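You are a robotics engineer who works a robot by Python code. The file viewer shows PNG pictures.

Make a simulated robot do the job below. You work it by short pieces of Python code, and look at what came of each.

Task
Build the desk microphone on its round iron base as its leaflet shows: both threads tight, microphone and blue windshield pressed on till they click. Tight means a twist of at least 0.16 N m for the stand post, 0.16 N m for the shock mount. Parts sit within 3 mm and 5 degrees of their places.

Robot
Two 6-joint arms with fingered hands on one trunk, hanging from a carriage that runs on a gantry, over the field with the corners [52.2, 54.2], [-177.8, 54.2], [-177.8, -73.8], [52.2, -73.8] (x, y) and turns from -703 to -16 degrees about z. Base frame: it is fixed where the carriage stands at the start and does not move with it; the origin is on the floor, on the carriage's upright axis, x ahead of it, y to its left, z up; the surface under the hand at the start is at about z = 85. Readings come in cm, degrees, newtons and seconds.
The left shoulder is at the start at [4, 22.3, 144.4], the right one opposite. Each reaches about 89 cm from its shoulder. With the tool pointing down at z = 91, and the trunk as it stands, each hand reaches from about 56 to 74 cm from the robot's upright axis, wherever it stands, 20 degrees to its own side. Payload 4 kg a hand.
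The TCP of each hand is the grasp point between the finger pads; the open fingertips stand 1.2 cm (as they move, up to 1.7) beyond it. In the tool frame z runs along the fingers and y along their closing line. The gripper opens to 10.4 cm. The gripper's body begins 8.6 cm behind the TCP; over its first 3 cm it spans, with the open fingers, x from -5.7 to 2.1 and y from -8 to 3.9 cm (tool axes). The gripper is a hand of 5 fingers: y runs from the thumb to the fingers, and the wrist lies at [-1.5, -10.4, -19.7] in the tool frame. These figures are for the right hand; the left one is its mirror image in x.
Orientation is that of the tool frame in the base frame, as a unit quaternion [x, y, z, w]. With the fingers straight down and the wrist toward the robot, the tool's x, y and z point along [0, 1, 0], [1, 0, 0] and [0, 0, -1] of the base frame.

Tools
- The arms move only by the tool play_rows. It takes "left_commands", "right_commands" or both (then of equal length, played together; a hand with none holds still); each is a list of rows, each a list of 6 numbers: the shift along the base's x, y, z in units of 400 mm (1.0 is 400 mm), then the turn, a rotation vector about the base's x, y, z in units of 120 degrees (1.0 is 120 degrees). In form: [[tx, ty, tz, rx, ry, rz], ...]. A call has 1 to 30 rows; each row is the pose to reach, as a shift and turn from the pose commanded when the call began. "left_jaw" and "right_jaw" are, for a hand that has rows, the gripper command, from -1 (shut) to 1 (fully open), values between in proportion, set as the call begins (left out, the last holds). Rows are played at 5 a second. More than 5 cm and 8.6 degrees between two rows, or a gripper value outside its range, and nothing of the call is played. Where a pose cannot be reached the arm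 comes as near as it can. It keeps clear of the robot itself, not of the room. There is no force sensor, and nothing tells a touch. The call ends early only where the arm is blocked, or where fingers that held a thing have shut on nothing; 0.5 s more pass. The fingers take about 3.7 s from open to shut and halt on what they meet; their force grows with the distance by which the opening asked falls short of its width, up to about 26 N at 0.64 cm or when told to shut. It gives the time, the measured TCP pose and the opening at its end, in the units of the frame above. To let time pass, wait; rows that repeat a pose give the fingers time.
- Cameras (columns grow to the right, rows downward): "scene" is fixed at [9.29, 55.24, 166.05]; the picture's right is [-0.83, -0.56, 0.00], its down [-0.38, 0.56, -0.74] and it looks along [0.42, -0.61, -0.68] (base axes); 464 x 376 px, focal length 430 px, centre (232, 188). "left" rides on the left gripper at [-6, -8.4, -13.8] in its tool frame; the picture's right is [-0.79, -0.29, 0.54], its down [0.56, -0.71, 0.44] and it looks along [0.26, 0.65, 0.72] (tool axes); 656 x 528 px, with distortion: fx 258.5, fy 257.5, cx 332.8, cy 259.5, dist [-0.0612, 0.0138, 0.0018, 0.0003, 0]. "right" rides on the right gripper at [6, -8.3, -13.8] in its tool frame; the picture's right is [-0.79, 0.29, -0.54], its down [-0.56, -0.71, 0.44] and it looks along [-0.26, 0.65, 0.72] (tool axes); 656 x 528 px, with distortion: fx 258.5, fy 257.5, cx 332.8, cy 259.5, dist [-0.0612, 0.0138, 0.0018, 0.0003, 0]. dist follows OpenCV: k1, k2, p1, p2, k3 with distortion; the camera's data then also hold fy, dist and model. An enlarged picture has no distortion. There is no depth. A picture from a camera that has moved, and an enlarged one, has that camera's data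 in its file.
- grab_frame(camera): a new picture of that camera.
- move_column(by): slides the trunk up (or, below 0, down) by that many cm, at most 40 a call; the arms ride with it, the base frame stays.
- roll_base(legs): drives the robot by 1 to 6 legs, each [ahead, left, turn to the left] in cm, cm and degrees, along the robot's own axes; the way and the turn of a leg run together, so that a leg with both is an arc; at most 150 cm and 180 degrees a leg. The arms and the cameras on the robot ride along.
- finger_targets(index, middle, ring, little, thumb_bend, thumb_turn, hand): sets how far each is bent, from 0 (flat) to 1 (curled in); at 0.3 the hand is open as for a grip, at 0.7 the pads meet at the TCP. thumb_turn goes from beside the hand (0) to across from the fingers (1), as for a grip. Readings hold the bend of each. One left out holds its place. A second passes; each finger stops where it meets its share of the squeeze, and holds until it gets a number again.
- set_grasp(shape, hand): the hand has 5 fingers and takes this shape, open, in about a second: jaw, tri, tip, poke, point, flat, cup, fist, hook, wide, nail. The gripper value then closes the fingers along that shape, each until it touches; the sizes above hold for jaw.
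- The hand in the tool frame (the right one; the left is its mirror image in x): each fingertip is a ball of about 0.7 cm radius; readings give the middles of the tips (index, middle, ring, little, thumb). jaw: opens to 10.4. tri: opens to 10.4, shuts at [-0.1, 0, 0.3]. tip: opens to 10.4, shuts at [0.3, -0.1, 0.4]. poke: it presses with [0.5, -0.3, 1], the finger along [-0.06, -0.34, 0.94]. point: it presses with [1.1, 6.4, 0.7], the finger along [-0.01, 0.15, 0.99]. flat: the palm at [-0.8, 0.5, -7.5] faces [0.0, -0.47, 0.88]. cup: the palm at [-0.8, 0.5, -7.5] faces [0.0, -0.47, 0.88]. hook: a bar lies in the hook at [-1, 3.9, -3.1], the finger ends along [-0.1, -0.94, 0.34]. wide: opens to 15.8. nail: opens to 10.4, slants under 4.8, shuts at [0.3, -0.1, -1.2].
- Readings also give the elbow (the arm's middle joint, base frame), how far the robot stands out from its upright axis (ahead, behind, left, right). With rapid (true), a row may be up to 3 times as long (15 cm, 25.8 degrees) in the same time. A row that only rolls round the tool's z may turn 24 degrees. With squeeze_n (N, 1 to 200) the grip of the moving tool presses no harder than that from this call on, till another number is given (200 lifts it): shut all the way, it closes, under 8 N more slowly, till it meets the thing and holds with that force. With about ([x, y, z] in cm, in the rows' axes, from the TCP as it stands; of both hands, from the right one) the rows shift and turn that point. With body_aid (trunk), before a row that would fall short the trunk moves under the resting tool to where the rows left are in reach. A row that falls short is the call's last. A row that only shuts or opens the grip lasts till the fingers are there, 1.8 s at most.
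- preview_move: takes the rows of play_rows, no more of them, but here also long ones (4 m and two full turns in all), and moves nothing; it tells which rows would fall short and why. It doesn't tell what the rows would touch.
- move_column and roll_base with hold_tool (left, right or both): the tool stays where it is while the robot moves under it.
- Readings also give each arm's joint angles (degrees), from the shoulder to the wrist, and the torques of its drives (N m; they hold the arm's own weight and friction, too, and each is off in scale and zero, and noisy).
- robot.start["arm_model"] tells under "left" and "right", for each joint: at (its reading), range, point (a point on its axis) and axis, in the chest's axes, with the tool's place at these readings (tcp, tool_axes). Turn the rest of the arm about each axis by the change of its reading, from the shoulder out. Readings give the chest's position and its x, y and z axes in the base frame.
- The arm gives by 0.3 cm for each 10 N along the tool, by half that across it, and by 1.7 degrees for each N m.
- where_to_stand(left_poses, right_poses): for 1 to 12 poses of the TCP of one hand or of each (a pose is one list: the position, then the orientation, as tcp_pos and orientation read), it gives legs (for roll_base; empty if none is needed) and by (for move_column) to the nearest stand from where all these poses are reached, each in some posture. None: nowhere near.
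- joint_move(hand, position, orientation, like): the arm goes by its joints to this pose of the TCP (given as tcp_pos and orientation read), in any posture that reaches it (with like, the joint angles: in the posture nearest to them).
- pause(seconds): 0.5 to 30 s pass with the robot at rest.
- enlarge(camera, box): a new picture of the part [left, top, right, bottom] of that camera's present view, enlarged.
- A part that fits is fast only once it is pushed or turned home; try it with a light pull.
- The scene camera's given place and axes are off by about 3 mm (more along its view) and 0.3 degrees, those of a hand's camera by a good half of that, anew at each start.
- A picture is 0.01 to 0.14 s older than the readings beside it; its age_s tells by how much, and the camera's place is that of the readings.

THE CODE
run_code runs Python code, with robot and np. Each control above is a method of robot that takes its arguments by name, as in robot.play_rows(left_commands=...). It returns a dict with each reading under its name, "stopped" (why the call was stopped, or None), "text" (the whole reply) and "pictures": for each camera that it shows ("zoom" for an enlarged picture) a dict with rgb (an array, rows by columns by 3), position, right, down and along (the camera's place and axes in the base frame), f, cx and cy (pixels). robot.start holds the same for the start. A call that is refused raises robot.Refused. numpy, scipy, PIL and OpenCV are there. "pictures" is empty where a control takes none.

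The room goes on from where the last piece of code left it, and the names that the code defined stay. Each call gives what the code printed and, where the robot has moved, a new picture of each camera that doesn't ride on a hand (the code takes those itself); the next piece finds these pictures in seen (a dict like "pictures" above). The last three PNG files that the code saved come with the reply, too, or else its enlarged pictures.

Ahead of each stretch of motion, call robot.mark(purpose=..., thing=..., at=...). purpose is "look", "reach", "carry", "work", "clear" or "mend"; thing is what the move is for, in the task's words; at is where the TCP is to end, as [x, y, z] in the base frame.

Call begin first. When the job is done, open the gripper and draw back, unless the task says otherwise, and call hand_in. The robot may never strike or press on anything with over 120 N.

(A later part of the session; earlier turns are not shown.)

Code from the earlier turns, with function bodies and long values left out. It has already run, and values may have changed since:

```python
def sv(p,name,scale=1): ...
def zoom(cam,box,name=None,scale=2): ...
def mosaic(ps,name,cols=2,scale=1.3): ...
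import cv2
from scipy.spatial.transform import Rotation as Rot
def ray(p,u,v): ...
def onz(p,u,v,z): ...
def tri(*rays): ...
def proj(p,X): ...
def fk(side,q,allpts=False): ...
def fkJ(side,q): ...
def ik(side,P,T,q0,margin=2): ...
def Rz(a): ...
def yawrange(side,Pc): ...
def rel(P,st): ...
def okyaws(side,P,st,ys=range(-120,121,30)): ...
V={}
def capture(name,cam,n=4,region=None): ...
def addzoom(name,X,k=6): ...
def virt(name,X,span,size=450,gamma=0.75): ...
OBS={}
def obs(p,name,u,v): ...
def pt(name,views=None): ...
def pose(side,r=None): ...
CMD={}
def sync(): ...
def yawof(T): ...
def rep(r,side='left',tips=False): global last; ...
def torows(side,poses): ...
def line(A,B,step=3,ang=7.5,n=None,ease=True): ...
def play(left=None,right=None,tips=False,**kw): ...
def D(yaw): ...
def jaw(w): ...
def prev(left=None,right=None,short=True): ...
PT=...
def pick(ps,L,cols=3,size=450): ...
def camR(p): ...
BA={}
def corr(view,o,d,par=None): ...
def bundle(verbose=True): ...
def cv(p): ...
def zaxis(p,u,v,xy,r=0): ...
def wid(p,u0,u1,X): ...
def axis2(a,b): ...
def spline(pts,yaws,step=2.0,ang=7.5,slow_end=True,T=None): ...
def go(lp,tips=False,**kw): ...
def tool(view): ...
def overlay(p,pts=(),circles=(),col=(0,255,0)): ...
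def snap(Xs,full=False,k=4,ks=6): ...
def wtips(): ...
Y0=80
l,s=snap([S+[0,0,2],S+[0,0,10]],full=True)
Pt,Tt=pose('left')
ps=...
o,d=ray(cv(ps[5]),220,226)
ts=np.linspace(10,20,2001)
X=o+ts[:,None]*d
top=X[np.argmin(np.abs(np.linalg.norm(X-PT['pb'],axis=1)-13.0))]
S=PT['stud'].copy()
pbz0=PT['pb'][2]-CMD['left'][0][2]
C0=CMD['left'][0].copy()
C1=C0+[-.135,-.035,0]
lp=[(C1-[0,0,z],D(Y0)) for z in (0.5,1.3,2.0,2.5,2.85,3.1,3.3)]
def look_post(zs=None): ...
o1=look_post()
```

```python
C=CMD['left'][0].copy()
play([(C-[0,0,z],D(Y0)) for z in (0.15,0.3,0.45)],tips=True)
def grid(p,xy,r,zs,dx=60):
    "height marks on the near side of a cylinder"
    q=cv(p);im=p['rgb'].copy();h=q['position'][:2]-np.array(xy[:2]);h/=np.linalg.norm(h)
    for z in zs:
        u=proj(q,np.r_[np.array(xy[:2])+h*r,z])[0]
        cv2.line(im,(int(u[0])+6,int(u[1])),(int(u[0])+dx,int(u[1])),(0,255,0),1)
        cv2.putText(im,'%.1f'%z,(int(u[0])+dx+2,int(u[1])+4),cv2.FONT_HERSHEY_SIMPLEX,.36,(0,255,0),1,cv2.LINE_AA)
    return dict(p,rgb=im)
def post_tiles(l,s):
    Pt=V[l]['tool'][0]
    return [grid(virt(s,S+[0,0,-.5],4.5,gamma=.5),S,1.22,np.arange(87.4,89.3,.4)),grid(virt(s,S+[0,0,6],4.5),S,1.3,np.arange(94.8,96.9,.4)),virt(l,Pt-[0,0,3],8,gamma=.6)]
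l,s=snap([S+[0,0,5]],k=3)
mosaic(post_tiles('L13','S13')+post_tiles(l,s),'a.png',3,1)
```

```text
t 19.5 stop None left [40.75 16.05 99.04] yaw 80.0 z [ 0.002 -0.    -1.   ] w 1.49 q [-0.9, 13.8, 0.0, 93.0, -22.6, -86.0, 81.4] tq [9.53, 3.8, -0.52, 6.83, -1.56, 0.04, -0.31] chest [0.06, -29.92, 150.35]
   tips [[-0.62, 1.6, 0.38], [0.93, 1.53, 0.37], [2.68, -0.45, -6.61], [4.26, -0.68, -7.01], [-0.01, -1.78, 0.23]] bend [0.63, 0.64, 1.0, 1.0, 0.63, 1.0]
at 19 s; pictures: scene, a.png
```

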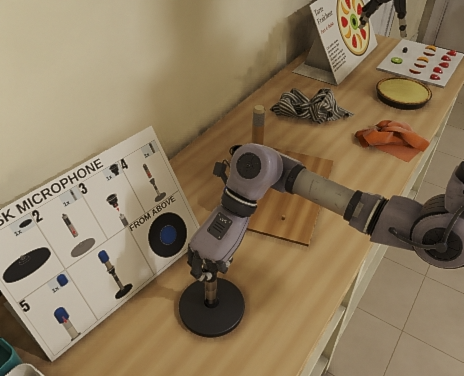

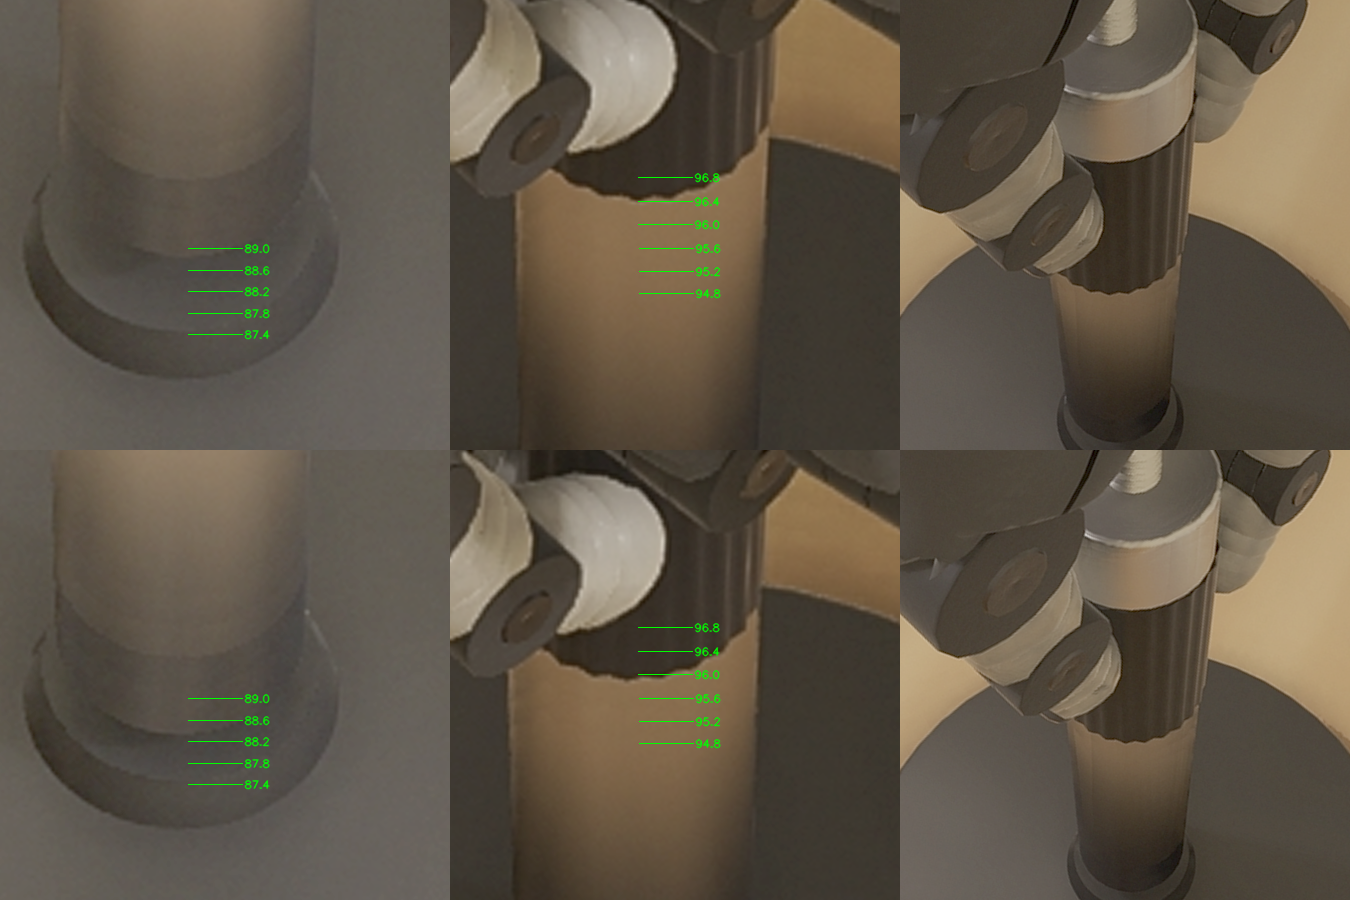

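```python
C=CMD['left'][0].copy()
play([(C-[0,0,z],D(Y0)) for z in (0.15,0.28,0.4)],tips=True)
pl,psn=l,s
l,s=snap([S+[0,0,5]],k=3)
mosaic(post_tiles(pl,psn)+post_tiles(l,s),'a.png',3,1)
```

```text
t 20.4 stop None left [40.77 16.08 99.02] yaw 80.0 z [ 0.004  0.002 -1.   ] w 1.51 q [-1.0, 13.8, 0.0, 92.9, -22.8, -85.7, 81.5] tq [7.69, 2.33, -0.69, 4.27, -0.66, 0.23, -0.23] chest [0.06, -29.91, 150.36]
   tips [[-0.62, 1.6, 0.38], [1.01, 1.38, 0.38], [2.68, -0.45, -6.61], [4.26, -0.68, -7.01], [-0.01, -1.78, 0.23]] bend [0.63, 0.64, 1.0, 1.0, 0.63, 1.0]
at 20 s; pictures: scene, a.png
```

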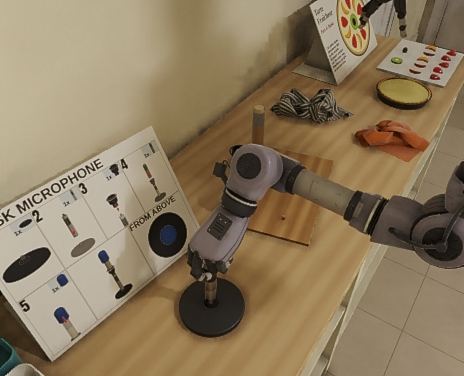

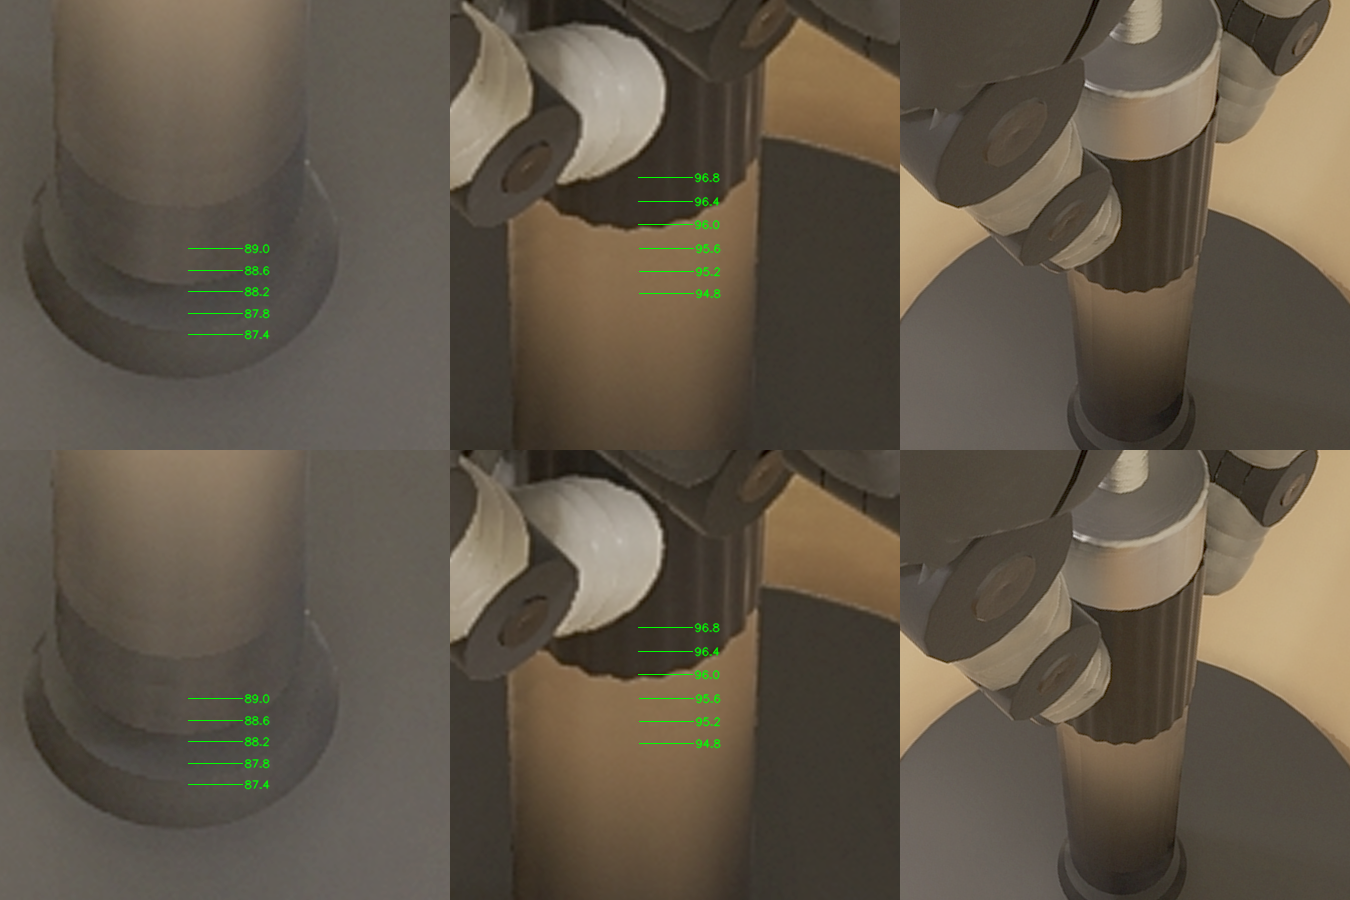

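```python
OFF=np.array([0.2,0.07,0]);AX=(CMD['left'][0]+D(Y0)@OFF)[:2];print(AX)
def at(yaw,z): return (np.r_[AX,z]-D(yaw)@OFF,D(yaw))
def twist(y0,y1,z0,z1,rate=8):
    n=int(np.ceil(abs(y1-y0)/rate))+1;n=max(n,3);w=np.ones(n);w[0]=w[-1]=.5;s=np.cumsum(w)/w.sum()
    return [at(y0+(y1-y0)*k,z0+(z1-z0)*k) for k in s]
prev([at(y,98.7) for y in (100,110,120,130,100,60,20,-20,-60,-90,-100,-110,-120,-130)])
robot.mark(purpose='work',thing='stand post',at=[float(AX[0]),float(AX[1]),98.5])
go(twist(80,-100,98.68,98.66),tips=True)
pl,psn=l,s
l,s=snap([S+[0,0,5]],k=3)
mosaic(post_tiles(pl,psn)+post_tiles(l,s),'a.png',3,1);sv(V[l]['p'],'b.png',1.3)
```

```text
[40.483 16.154]
left hand would fall short: row 12, 13, 14 (row 12: joint 5 at its end (1 is at the shoulder); short by 0.2 cm and 105.0 degrees; another posture of the arm reaches the last pose; with body_aid the robot looks 
t 25.6 stop None left [40.72 16.16 99.01] yaw -99.8 z [ 0.002 -0.    -1.   ] w 1.56 q [17.3, 36.4, 0.0, 68.5, 69.5, -103.0, -108.3] tq [9.66, 9.4, -0.27, 2.65, -0.88, -1.27, -0.18] chest [0.0, -29.97, 150.36]
   tips [[-0.58, 1.48, 0.4], [1.01, 1.38, 0.38], [2.68, -0.45, -6.61], [4.26, -0.68, -7.01], [-0.01, -1.78, 0.23]] bend [0.64, 0.65, 1.0, 1.0, 0.63, 1.0]
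at 26 s; pictures: scene, a.png, b.png
```

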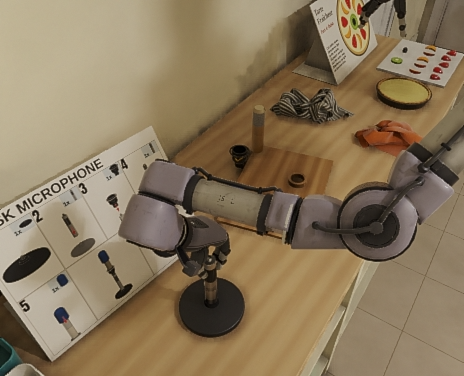

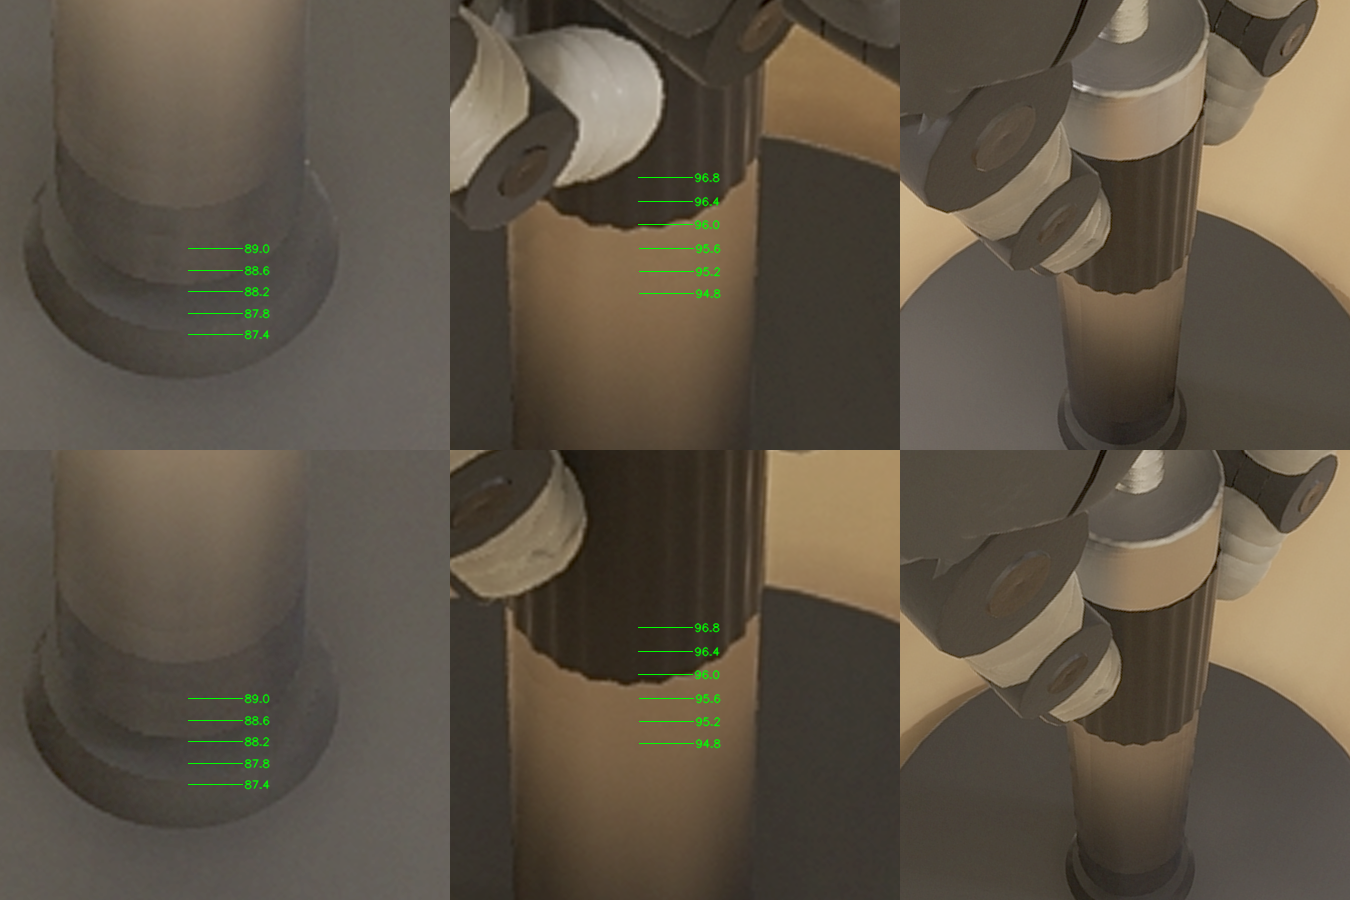

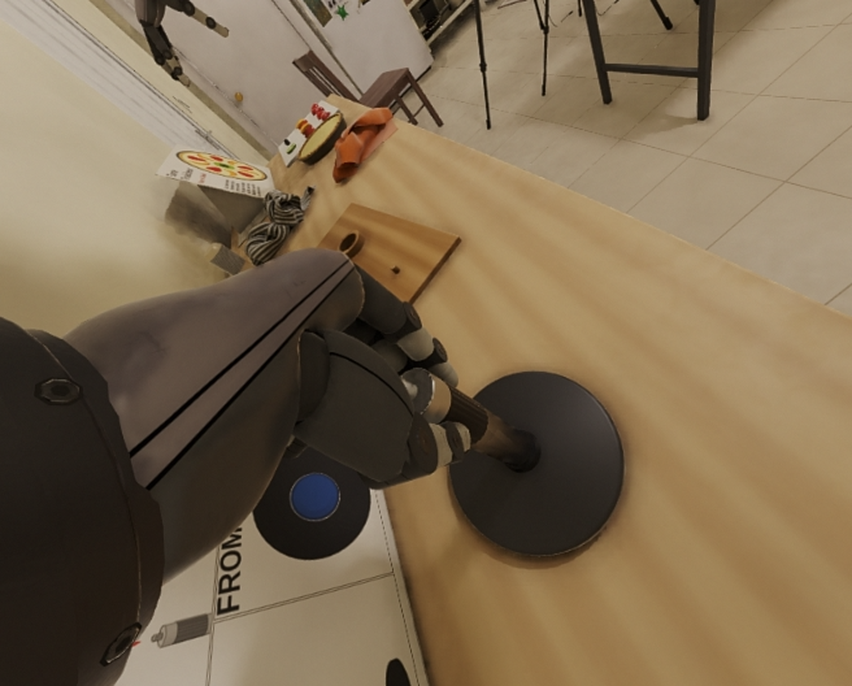

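```python
def edge_z(sname,xy,r,z0,z1,sign=1,half=35):
    "height of a horizontal edge on the near side of a cylinder (sign +1: brighter below)"
    p=virt(sname,np.r_[xy[:2],(z0+z1)/2],7,500,gamma=1);q=cv(p);g=p['rgb'].astype(np.float32).mean(2)
    h=q['position'][:2]-np.array(xy[:2]);a0=np.arctan2(h[1],h[0]);a=a0+np.radians(np.linspace(-half,half,61))
    zs=np.arange(z0,z1,.01);pr=[]
    for z in zs:
        uv=(proj(q,np.c_[xy[0]+r*np.cos(a),xy[1]+r*np.sin(a),z+0*a])-.5).astype(np.float32)
        pr.append(cv2.remap(g,uv[None,:,0],uv[None,:,1],cv2.INTER_LINEAR).mean())
    from scipy.ndimage import gaussian_filter1d as gf
    d=-sign*gf(np.array(pr),5,order=1);i=int(np.clip(np.argmax(d),1,len(d)-2))
    return zs[i]+.01*.5*(d[i-1]-d[i+1])/(d[i-1]-2*d[i]+d[i+1]),d[i]
for n in ('S13','S14','S15','S16'): print(n,edge_z(n,S,1.28,94.8,96.7),edge_z(n,S,1.4,87.45,87.95,-1))
print('S1 post',edge_z('S1',PT['post'],1.28,93,94),edge_z('S1',PT['post'],1.2,85.5,86.5))
def windback(y0,y1,z,w=4.3,rate=19,z0=None):
    c=np.r_[AX,z]
    n=int(np.ceil((abs(y1-y0)-16)/rate))
    lp=[at(y0,z)]+[(c,D(y)) for y in np.linspace(y0+8,y1-8,n+1)]+[at(y1,z)]
    return play(lp,left_jaw=jaw(w))
windback(-100,120,98.95)
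play([CMD['left']],left_jaw=-1,tips=True)
pl,psn=l,s
l,s=snap([S+[0,0,5]],k=3);print(edge_z(s,S,1.28,94.8,96.7))
mosaic(post_tiles(pl,psn)+post_tiles(l,s),'a.png',3,1)
```

```text
S13 (np.float64(96.41994346523173), np.float32(3.0083592)) (np.float64(87.74501003837229), np.float32(0.4482473))
S14 (np.float64(95.89764024722446), np.float32(4.203285)) (np.float64(87.73526947829887), np.float32(0.12950696))
S15 (np.float64(95.89612238840256), np.float32(4.1630936)) (np.float64(87.73490528298557), np.float32(0.124320075))
S16 (np.float64(95.8084160817699), np.float32(3.8991985)) (np.float64(87.73208567245878), np.float32(0.13295187))
S1 post (np.float64(93.43482572987698), np.float32(4.887406)) (np.float64(85.8769737806825), np.float32(1.5641769))
t 29.0 stop None left [40.74 16.16 99.01] yaw 120.1 z [-0.002 -0.001 -1.   ] w 4.4 q [12.0, 11.5, 0.0, 77.9, -22.5, -106.5, 112.6] tq [12.94, 2.71, -0.47, 5.81, -1.6, -0.35, -0.32] chest [0.01, -29.84, 150.41]
t 31.2 stop None left [40.69 15.99 98.96] yaw 120.0 z [-0.002  0.001 -1.   ] w 1.81 q [12.1, 11.5, 0.0, 77.9, -22.6, -106.5, 112.5] tq [12.13, 2.9, -0.33, 6.24, -1.57, -0.34, -0.2] chest [0.02, -29.85, 150.41]
   tips [[-0.68, 1.51, 0.36], [0.98, 1.4, 0.34], [2.61, -0.69, -6.13], [4.24, -1.01, -6.67], [-0.01, -1.74, 0.32]] bend [0.64, 0.65, 0.99, 1.0, 0.62, 1.0]
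(np.float64(95.80817304161894), np.float32(2.2097023))
at 31 s; pictures: scene, a.png
```

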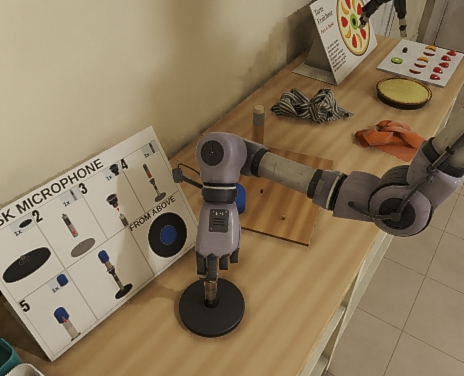

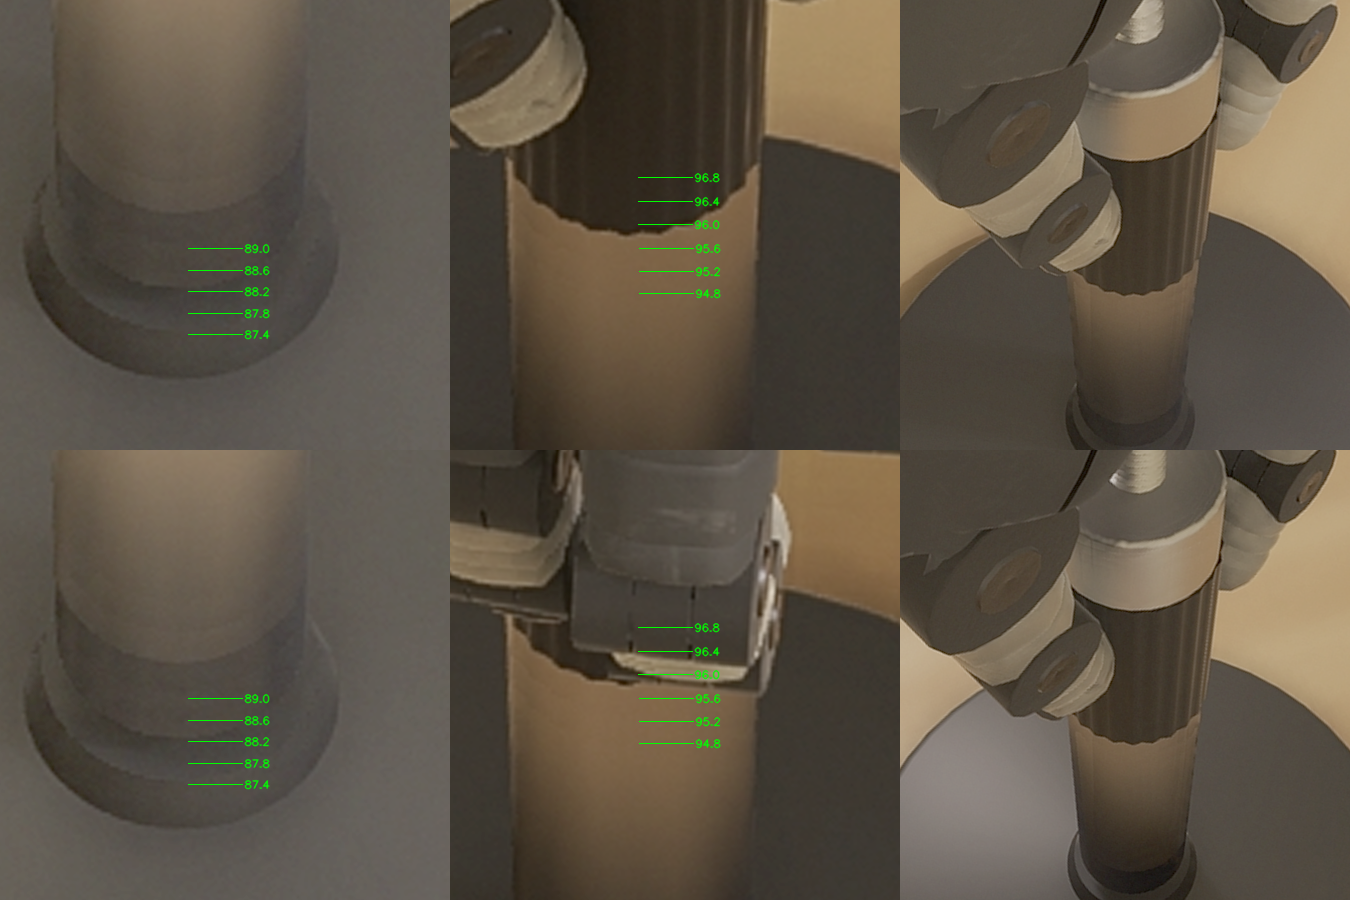

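```python
zk=95.808
def stroke_meas():
    global l,s,pl,psn,zk
    pl,psn=l,s;l,s=snap([S+[0,0,5]],k=3);z=edge_z(s,S,1.28,94.8,96.7)[0];print('   knurl z %.3f  advance %.3f'%(z,zk-z));d=zk-z;zk=z;return d
go(twist(120,-100,98.9,98.76))
d=stroke_meas()
if d>0.08:
    windback(-100,120,zk+3.14);play([CMD['left']],left_jaw=-1)
    go(twist(120,-100,zk+3.09,zk+2.95));d=stroke_meas()
mosaic(post_tiles(pl,psn)+post_tiles(l,s),'a.png',3,1)
```

```text
NOT PLAYED left hand would fall short: row 24, 25, 26, 27, 28, 29 (row 24: joint 5 at its end (1 is at the shoulder); short by 0.2 cm and 152.0 degrees; another posture of the arm reaches the last pose; with body_aid the robot looks for a place from which the rows are in reach)
left fingertips at the last pose, as now bent (base frame): [[39.4, 14.9, 98.3], [41.0, 14.7, 98.4], [43.0, 16.6, 104.8], [44.6, 16.5, 105.4], [40.6, 18.1, 98.4]]
Traceback (most recent call last):
  File "code27", line 5, in <module>
    go(twist(120,-100,98.9,98.76))
    ~~^^^^^^^^^^^^^^^^^^^^^^^^^^^^
  File "code16", line 19, in go
    if 'fall short' in t: print('NOT PLAYED',t);raise RuntimeError('short')
                                                ^^^^^^^^^^^^^^^^^^^^^^^^^^^
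RuntimeError: short
at 31 s; pictures: scene
```

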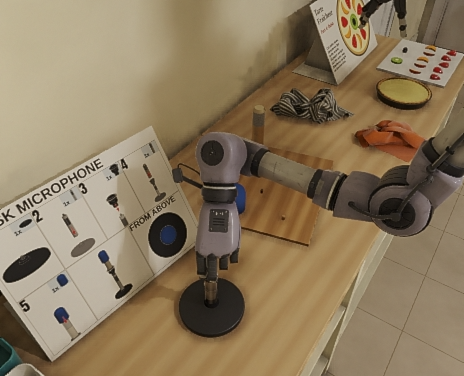

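```python
def torows(side,poses):
    P0,T0=CMD[side];out=[];pv=np.zeros(3)
    for P,T in poses:
        v=Rot.from_matrix(T@T0.T).as_rotvec();a=np.linalg.norm(v)
        if a>1e-6:
            v2=v*(1-2*np.pi/a)
            if np.linalg.norm(v2-pv)<np.linalg.norm(v-pv): v=v2
        pv=v;out.append([float(x) for x in np.r_[(P-P0)/40,np.degrees(v)/120]])
    return out
go(twist(120,-100,98.9,98.76))
d=stroke_meas()
if d>0.08:
    windback(-100,120,zk+3.14);play([CMD['left']],left_jaw=-1)
    go(twist(120,-100,zk+3.09,zk+2.95));d=stroke_meas()
mosaic(post_tiles(pl,psn)+post_tiles(l,s),'a.png',3,1)
```

```text
t 37.4 stop None left [40.79 15.99 98.81] yaw -100.0 z [ 0.009 -0.007 -1.   ] w 1.79 q [17.2, 36.4, 0.0, 68.4, 69.7, -102.7, -108.8] tq [9.09, 9.95, -0.56, 3.33, -0.51, -1.92, -0.08] chest [0.05, -29.94, 150.46]
   knurl z 95.720  advance 0.088
t 40.6 stop None left [40.73 16.22 98.82] yaw 119.8 z [ 0.006  0.002 -1.   ] w 4.46 q [11.8, 11.5, 0.0, 78.1, -22.4, -106.0, 112.8] tq [12.97, 3.39, -0.26, 5.62, -1.61, -0.36, -0.31] chest [0.04, -29.78, 150.32]
t 42.9 stop None left [40.75 16.24 98.86] yaw 119.8 z [ 0.003  0.003 -1.   ] w 1.79 q [11.8, 11.5, 0.0, 78.1, -22.6, -106.0, 112.7] tq [13.25, 2.07, -0.56, 5.83, -1.45, -0.12, -0.21] chest [0.05, -29.78, 150.32]
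t 49.1 stop None left [40.73 16.05 98.87] yaw -100.3 z [ 0.016 -0.005 -1.   ] w 1.68 q [17.1, 36.4, 0.0, 68.4, 69.7, -102.5, -109.3] tq [10.25, 11.93, -0.64, 3.26, -1.21, -1.38, -0.09] chest [0.1, -29.92, 150.42]
   knurl z 95.623  advance 0.096
at 49 s; pictures: scene, a.png
```

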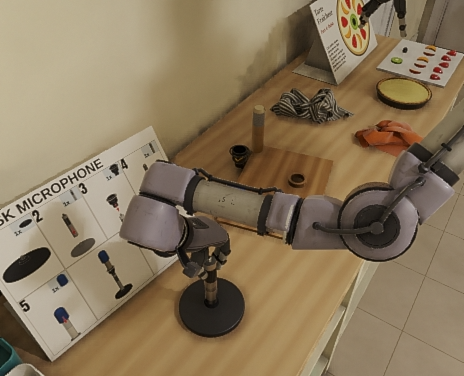

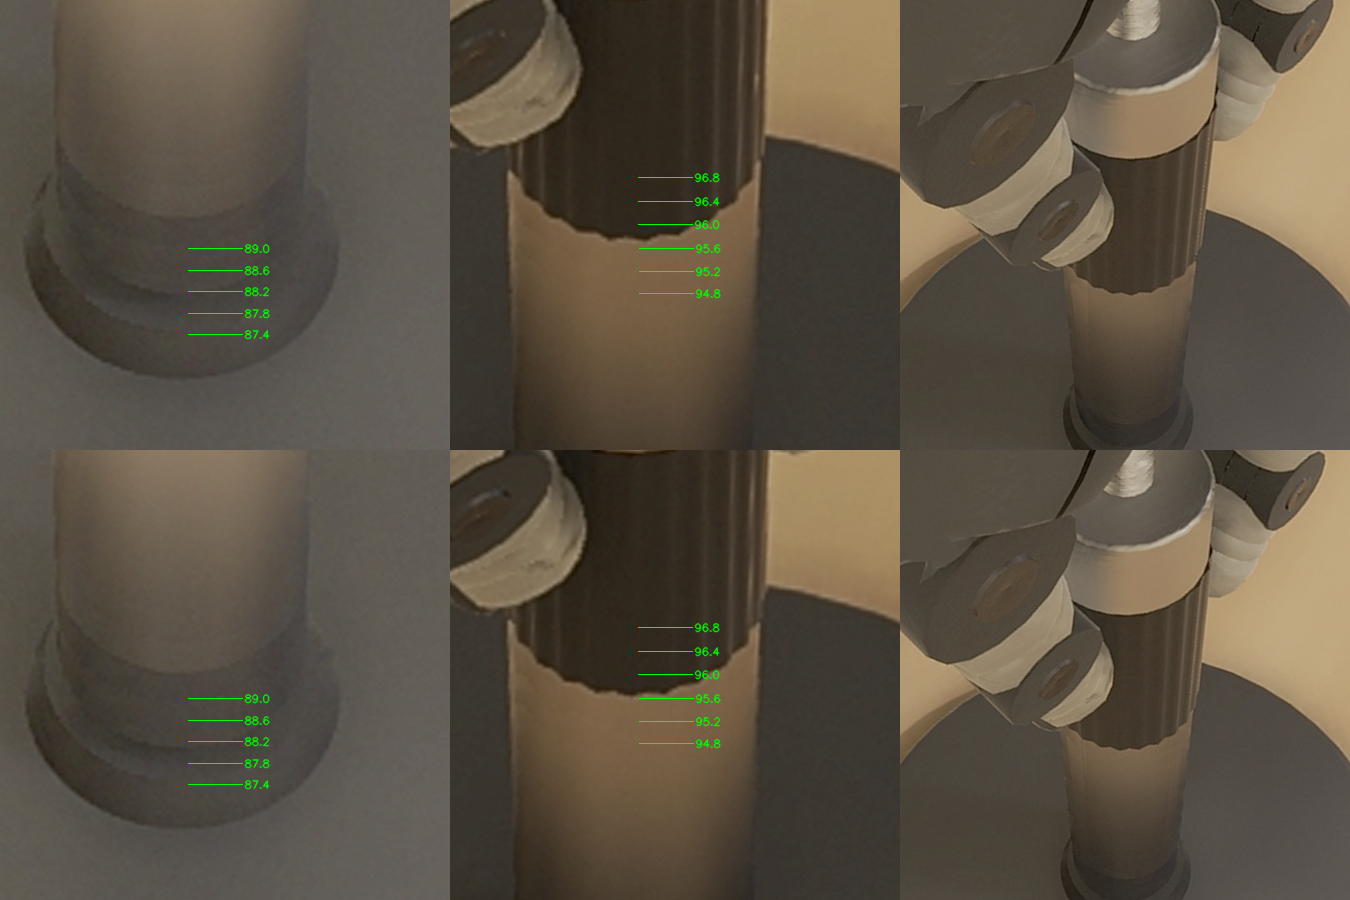

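```python
P0,T0=pose('left',robot.start)
Cs=[];ts=[]
for n in V:
    if V[n]['cam']=='left' and 'tool' in V[n]:
        P,T=V[n]['tool'];p=V[n]['p'];ts.append(T.T@(p['position']-P));Cs.append(T.T@camR(p))
        print(n,'yaw %.1f'%yawof(T),'cam in tool',ts[-1],Cs[-1][:,2],'read-cmd',P-V[n].get('cmd',(P,))[0], 'tile',V[n]['tiles'][0]['position']-p['position'])
cs=[(S-[0,0,1.23],1.4)]
mosaic([overlay(virt(n,S+[0,0,7],11),(),cs+[(np.r_[S[:2],z+5.5],1.2)]) for n,z in (('L14',95.9),('L15',95.9),('L16',95.8),('L17',95.8),('L18',95.72),('L19',95.62))],'a.png',3,1)
```

```text
L3 yaw -45.2 cam in tool [ -6.083  -8.372 -13.736] [0.256 0.647 0.719] read-cmd [0. 0. 0.] tile [0. 0. 0.]
L11 yaw -45.1 cam in tool [ -6.066  -8.361 -13.755] [0.255 0.646 0.72 ] read-cmd [ 0.02  -0.028  0.03 ] tile [0. 0. 0.]
L12 yaw 80.0 cam in tool [ -5.893  -8.243 -13.762] [0.259 0.647 0.717] read-cmd [ 0.127 -0.046 -0.07 ] tile [0. 0. 0.]
L13 yaw 79.9 cam in tool [ -5.837  -8.435 -13.792] [0.258 0.646 0.718] read-cmd [ 0.092 -0.061  0.   ] tile [0. 0. 0.]
L14 yaw 80.0 cam in tool [ -6.064  -8.276 -13.819] [0.256 0.647 0.718] read-cmd [ 0.082 -0.001 -0.01 ] tile [0. 0. 0.]
L15 yaw 80.0 cam in tool [ -6.005  -8.403 -13.817] [0.258 0.646 0.718] read-cmd [0.102 0.029 0.37 ] tile [0. 0. 0.]
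L16 yaw -99.8 cam in tool [ -6.214  -8.274 -13.791] [0.258 0.647 0.718] read-cmd [ 0.422 -0.098  0.35 ] tile [0. 0. 0.]
L17 yaw 120.0 cam in tool [ -6.114  -8.199 -13.859] [0.258 0.646 0.718] read-cmd [-0.001 -0.204  0.01 ] tile [0. 0. 0.]
L18 yaw -100.0 cam in tool [ -6.095  -8.264 -13.877] [0.258 0.646 0.718] read-cmd [ 0.492 -0.268  0.05 ] tile [0. 0. 0.]
L19 yaw -100.3 cam in tool [ -6.039  -8.338 -13.761] [0.258 0.647 0.718] read-cmd [ 0.432 -0.208  0.2  ] tile [0. 0. 0.]
at 49 s; pictures: a.png
```

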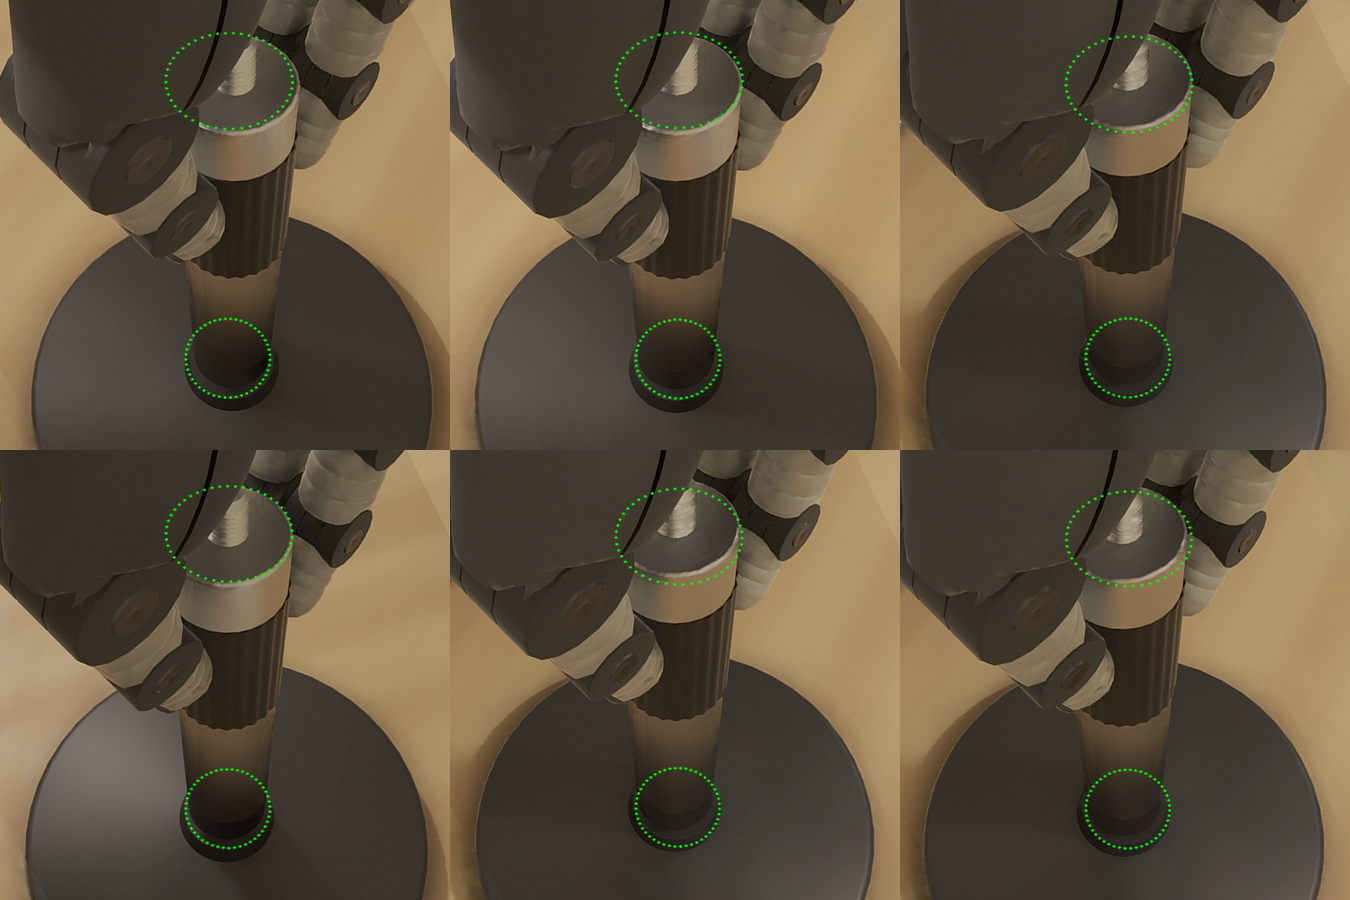

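```python
OFF=np.array([0.05,0,0]);AX=np.array([40.62,16.07])
def windback(y0,y1,z,w=4.3,rate=19):
    c=np.r_[AX,z]
    n=int(np.ceil((abs(y1-y0)-16)/rate))
    lp=[CMD['left']]+[(c,D(y)) for y in np.linspace(y0+8,y1-8,n+1)]+[at(y1,z)]
    return play(lp,left_jaw=jaw(w))
for k in range(2):
    windback(-100,120,zk+3.14);play([CMD['left']],left_jaw=-1)
    go(twist(120,-100,zk+3.12,zk+3.02));d=stroke_meas()
    if d<0.08: break
mosaic(post_tiles(pl,psn)+post_tiles(l,s),'a.png',3,1)
```

```text
t 53.5 stop None left [40.63 16.05 98.7 ] yaw 119.9 z [-0.002 -0.001 -1.   ] w 4.41 q [11.9, 11.4, 0.0, 77.8, -22.6, -106.2, 112.5] tq [12.61, 2.61, -0.52, 5.58, -1.62, -0.23, -0.28] chest [0.05, -29.83, 150.39]
t 55.6 stop None left [40.63 16.04 98.7 ] yaw 119.8 z [-0.001 -0.002 -1.   ] w 1.74 q [11.9, 11.4, 0.0, 77.8, -22.7, -106.1, 112.5] tq [12.6, 3.09, -0.47, 5.85, -1.56, -0.19, -0.21] chest [0.05, -29.83, 150.39]
t 61.8 stop None left [40.72 16.05 98.75] yaw -100.3 z [ 0.013 -0.007 -1.   ] w 1.54 q [17.5, 36.1, 0.0, 67.9, 69.4, -102.7, -109.4] tq [12.28, 8.35, -0.66, 4.63, 0.15, -1.5, -0.16] chest [0.1, -29.81, 150.39]
   knurl z 95.549  advance 0.074
at 62 s; pictures: scene, a.png
```

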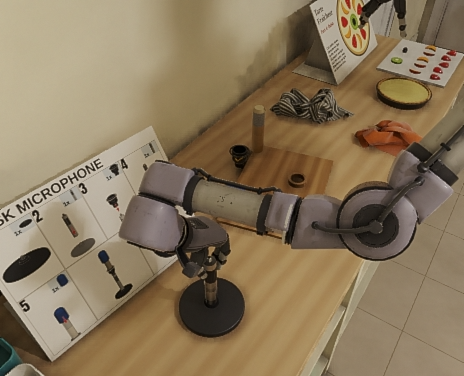

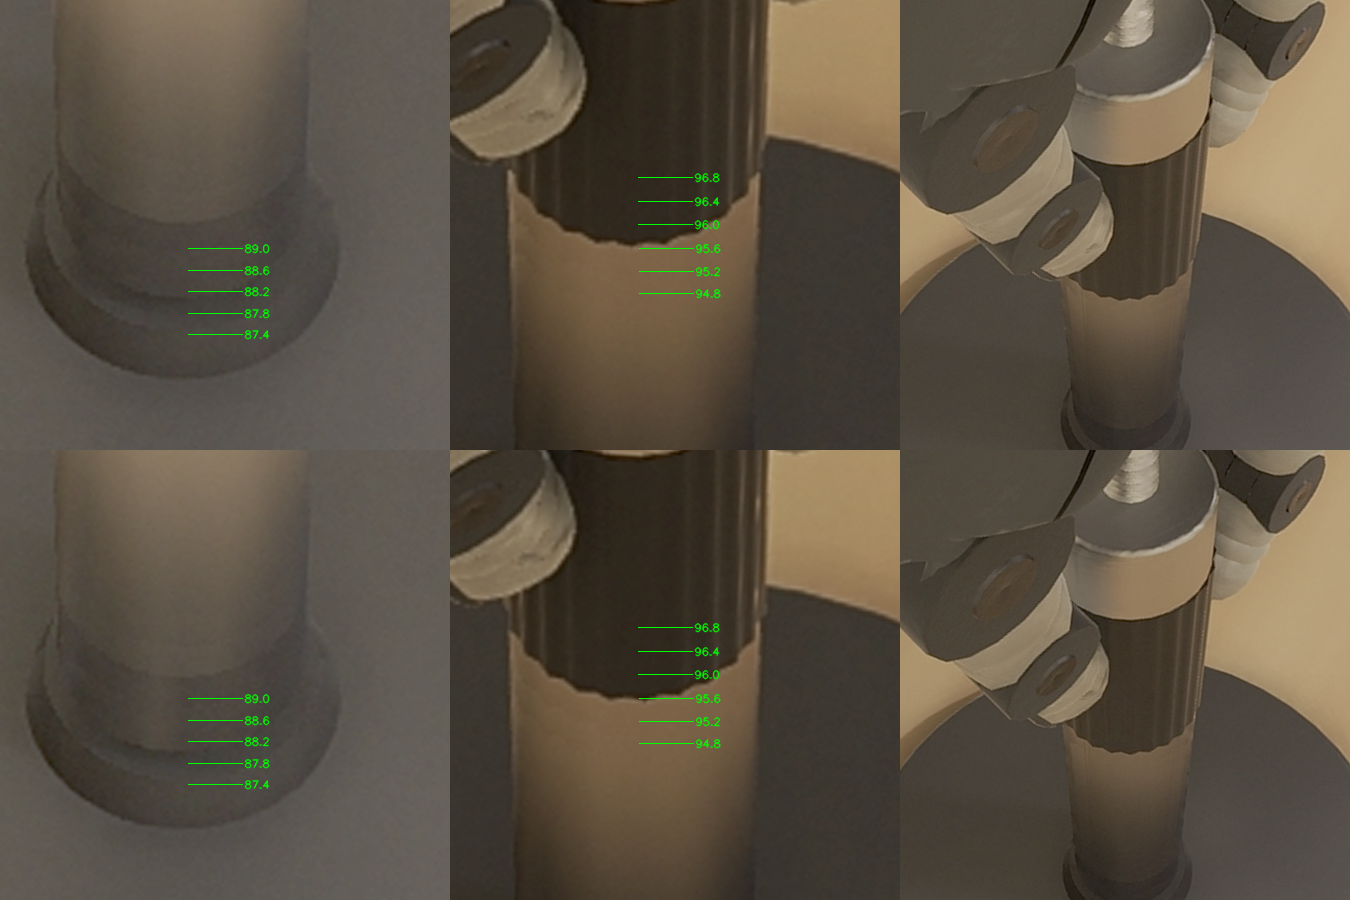

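```python
def low(n): return edge_z(n,S,1.22,88.9,89.95,-1,50)[0]
print([(n,round(low(n),3),round(edge_z(n,S,1.4,87.45,87.85,-1)[0],3)) for n in ('S15','S16','S17','S18','S19','S20')])
windback(-100,120,zk+3.12);play([CMD['left']],left_jaw=-1)
go(twist(120,-100,zk+3.10,zk+3.0));d=stroke_meas();print(low(s))
mosaic(post_tiles(pl,psn)+post_tiles(l,s),'a.png',3,1)
```

```text
[('S15', np.float64(89.745), np.float64(87.74)), ('S16', np.float64(89.663), np.float64(87.734)), ('S17', np.float64(89.669), np.float64(87.735)), ('S18', np.float64(89.58), np.float64(87.746)), ('S19', np.float64(89.486), np.float64(87.732)), ('S20', np.float64(89.403), np.float64(87.52))]
t 66.1 stop None left [40.67 16.08 98.55] yaw 119.9 z [ 0.003  0.005 -1.   ] w 4.32 q [11.9, 11.3, 0.0, 77.6, -22.9, -105.9, 112.8] tq [13.3, 2.83, -0.7, 5.74, -1.61, -0.27, -0.35] chest [0.05, -29.83, 150.39]
t 68.0 stop None left [40.7  16.11 98.51] yaw 119.8 z [ 0.     0.006 -1.   ] w 1.8 q [12.0, 11.2, 0.0, 77.4, -23.0, -105.7, 112.7] tq [13.24, 2.24, -1.1, 6.2, -1.51, -0.33, -0.27] chest [0.05, -29.82, 150.39]
t 74.3 stop None left [40.6  16.05 98.64] yaw -100.0 z [-0.003 -0.006 -1.   ] w 1.56 q [17.9, 35.8, 0.0, 67.2, 68.8, -103.1, -109.3] tq [12.05, 8.16, -0.57, 4.79, -0.02, -1.01, -0.23] chest [0.08, -29.81, 150.39]
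   knurl z 95.458  advance 0.091
89.31179079209942
at 74 s; pictures: scene, a.png
```

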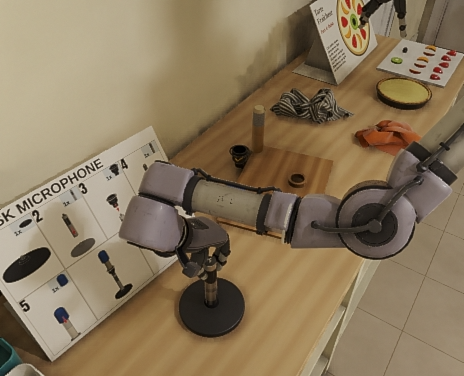

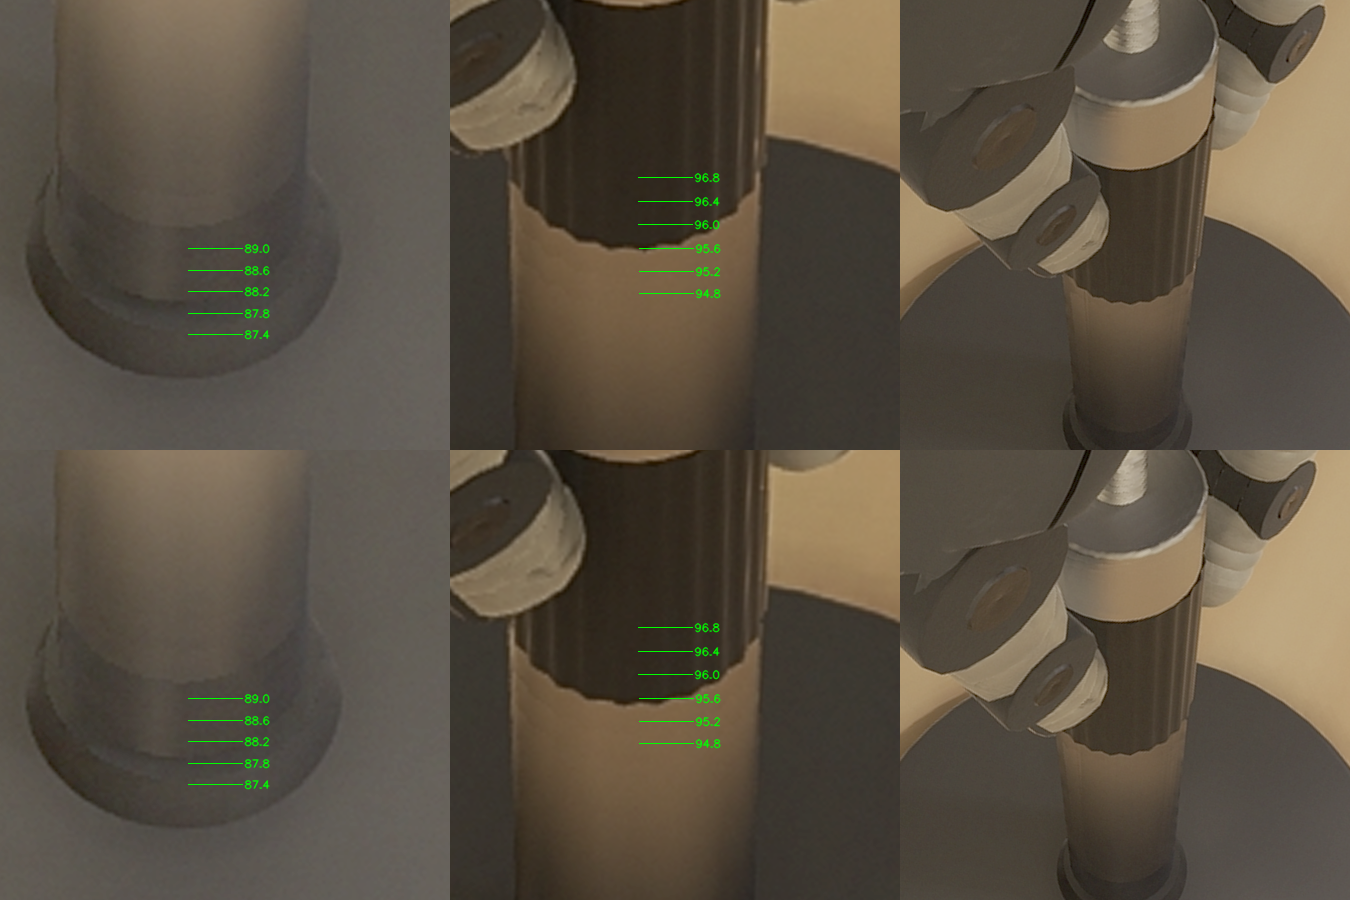

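```python
windback(-100,120,zk+3.0);play([CMD['left']],left_jaw=-1)
go(twist(120,-100,zk+2.98,zk+2.88));d=stroke_meas();print(low(s))
mosaic(post_tiles(pl,psn)+post_tiles(l,s),'a.png',3,1)
h=V[l]['p']['position'][:2]-S[:2];h/=np.linalg.norm(h);X=np.r_[S[:2]+6.8*h,86.3];addzoom(l,X,6);addzoom(l,S-[0,0,1.2],6)
mosaic([virt(l,X,8,650,.5),virt(l,S-[0,0,1.2],5,650,.5)],'b.png',2,1)
```

```text
t 78.6 stop None left [40.67 16.12 98.48] yaw 120.0 z [ 0.001 -0.002 -1.   ] w 4.3 q [12.0, 11.3, 0.0, 77.1, -22.6, -105.6, 113.0] tq [13.0, 2.05, -0.37, 5.77, -1.61, -0.32, -0.32] chest [0.05, -29.83, 150.39]
t 80.5 stop None left [40.64 16.02 98.5 ] yaw 119.9 z [-0.002 -0.001 -1.   ] w 1.58 q [12.1, 11.2, 0.0, 77.0, -22.7, -105.7, 112.9] tq [13.01, 1.85, -0.57, 6.24, -1.29, -0.08, -0.39] chest [0.04, -29.81, 150.39]
t 86.7 stop None left [40.69 16.03 98.32] yaw -100.1 z [-0.001 -0.006 -1.   ] w 1.47 q [18.0, 35.6, 0.0, 66.8, 68.5, -102.9, -109.7] tq [11.77, 9.73, -0.34, 4.15, -0.25, -1.35, -0.14] chest [0.1, -29.83, 150.39]
   knurl z 95.364  advance 0.094
89.21814023380185
at 87 s; pictures: scene, a.png, b.png
```

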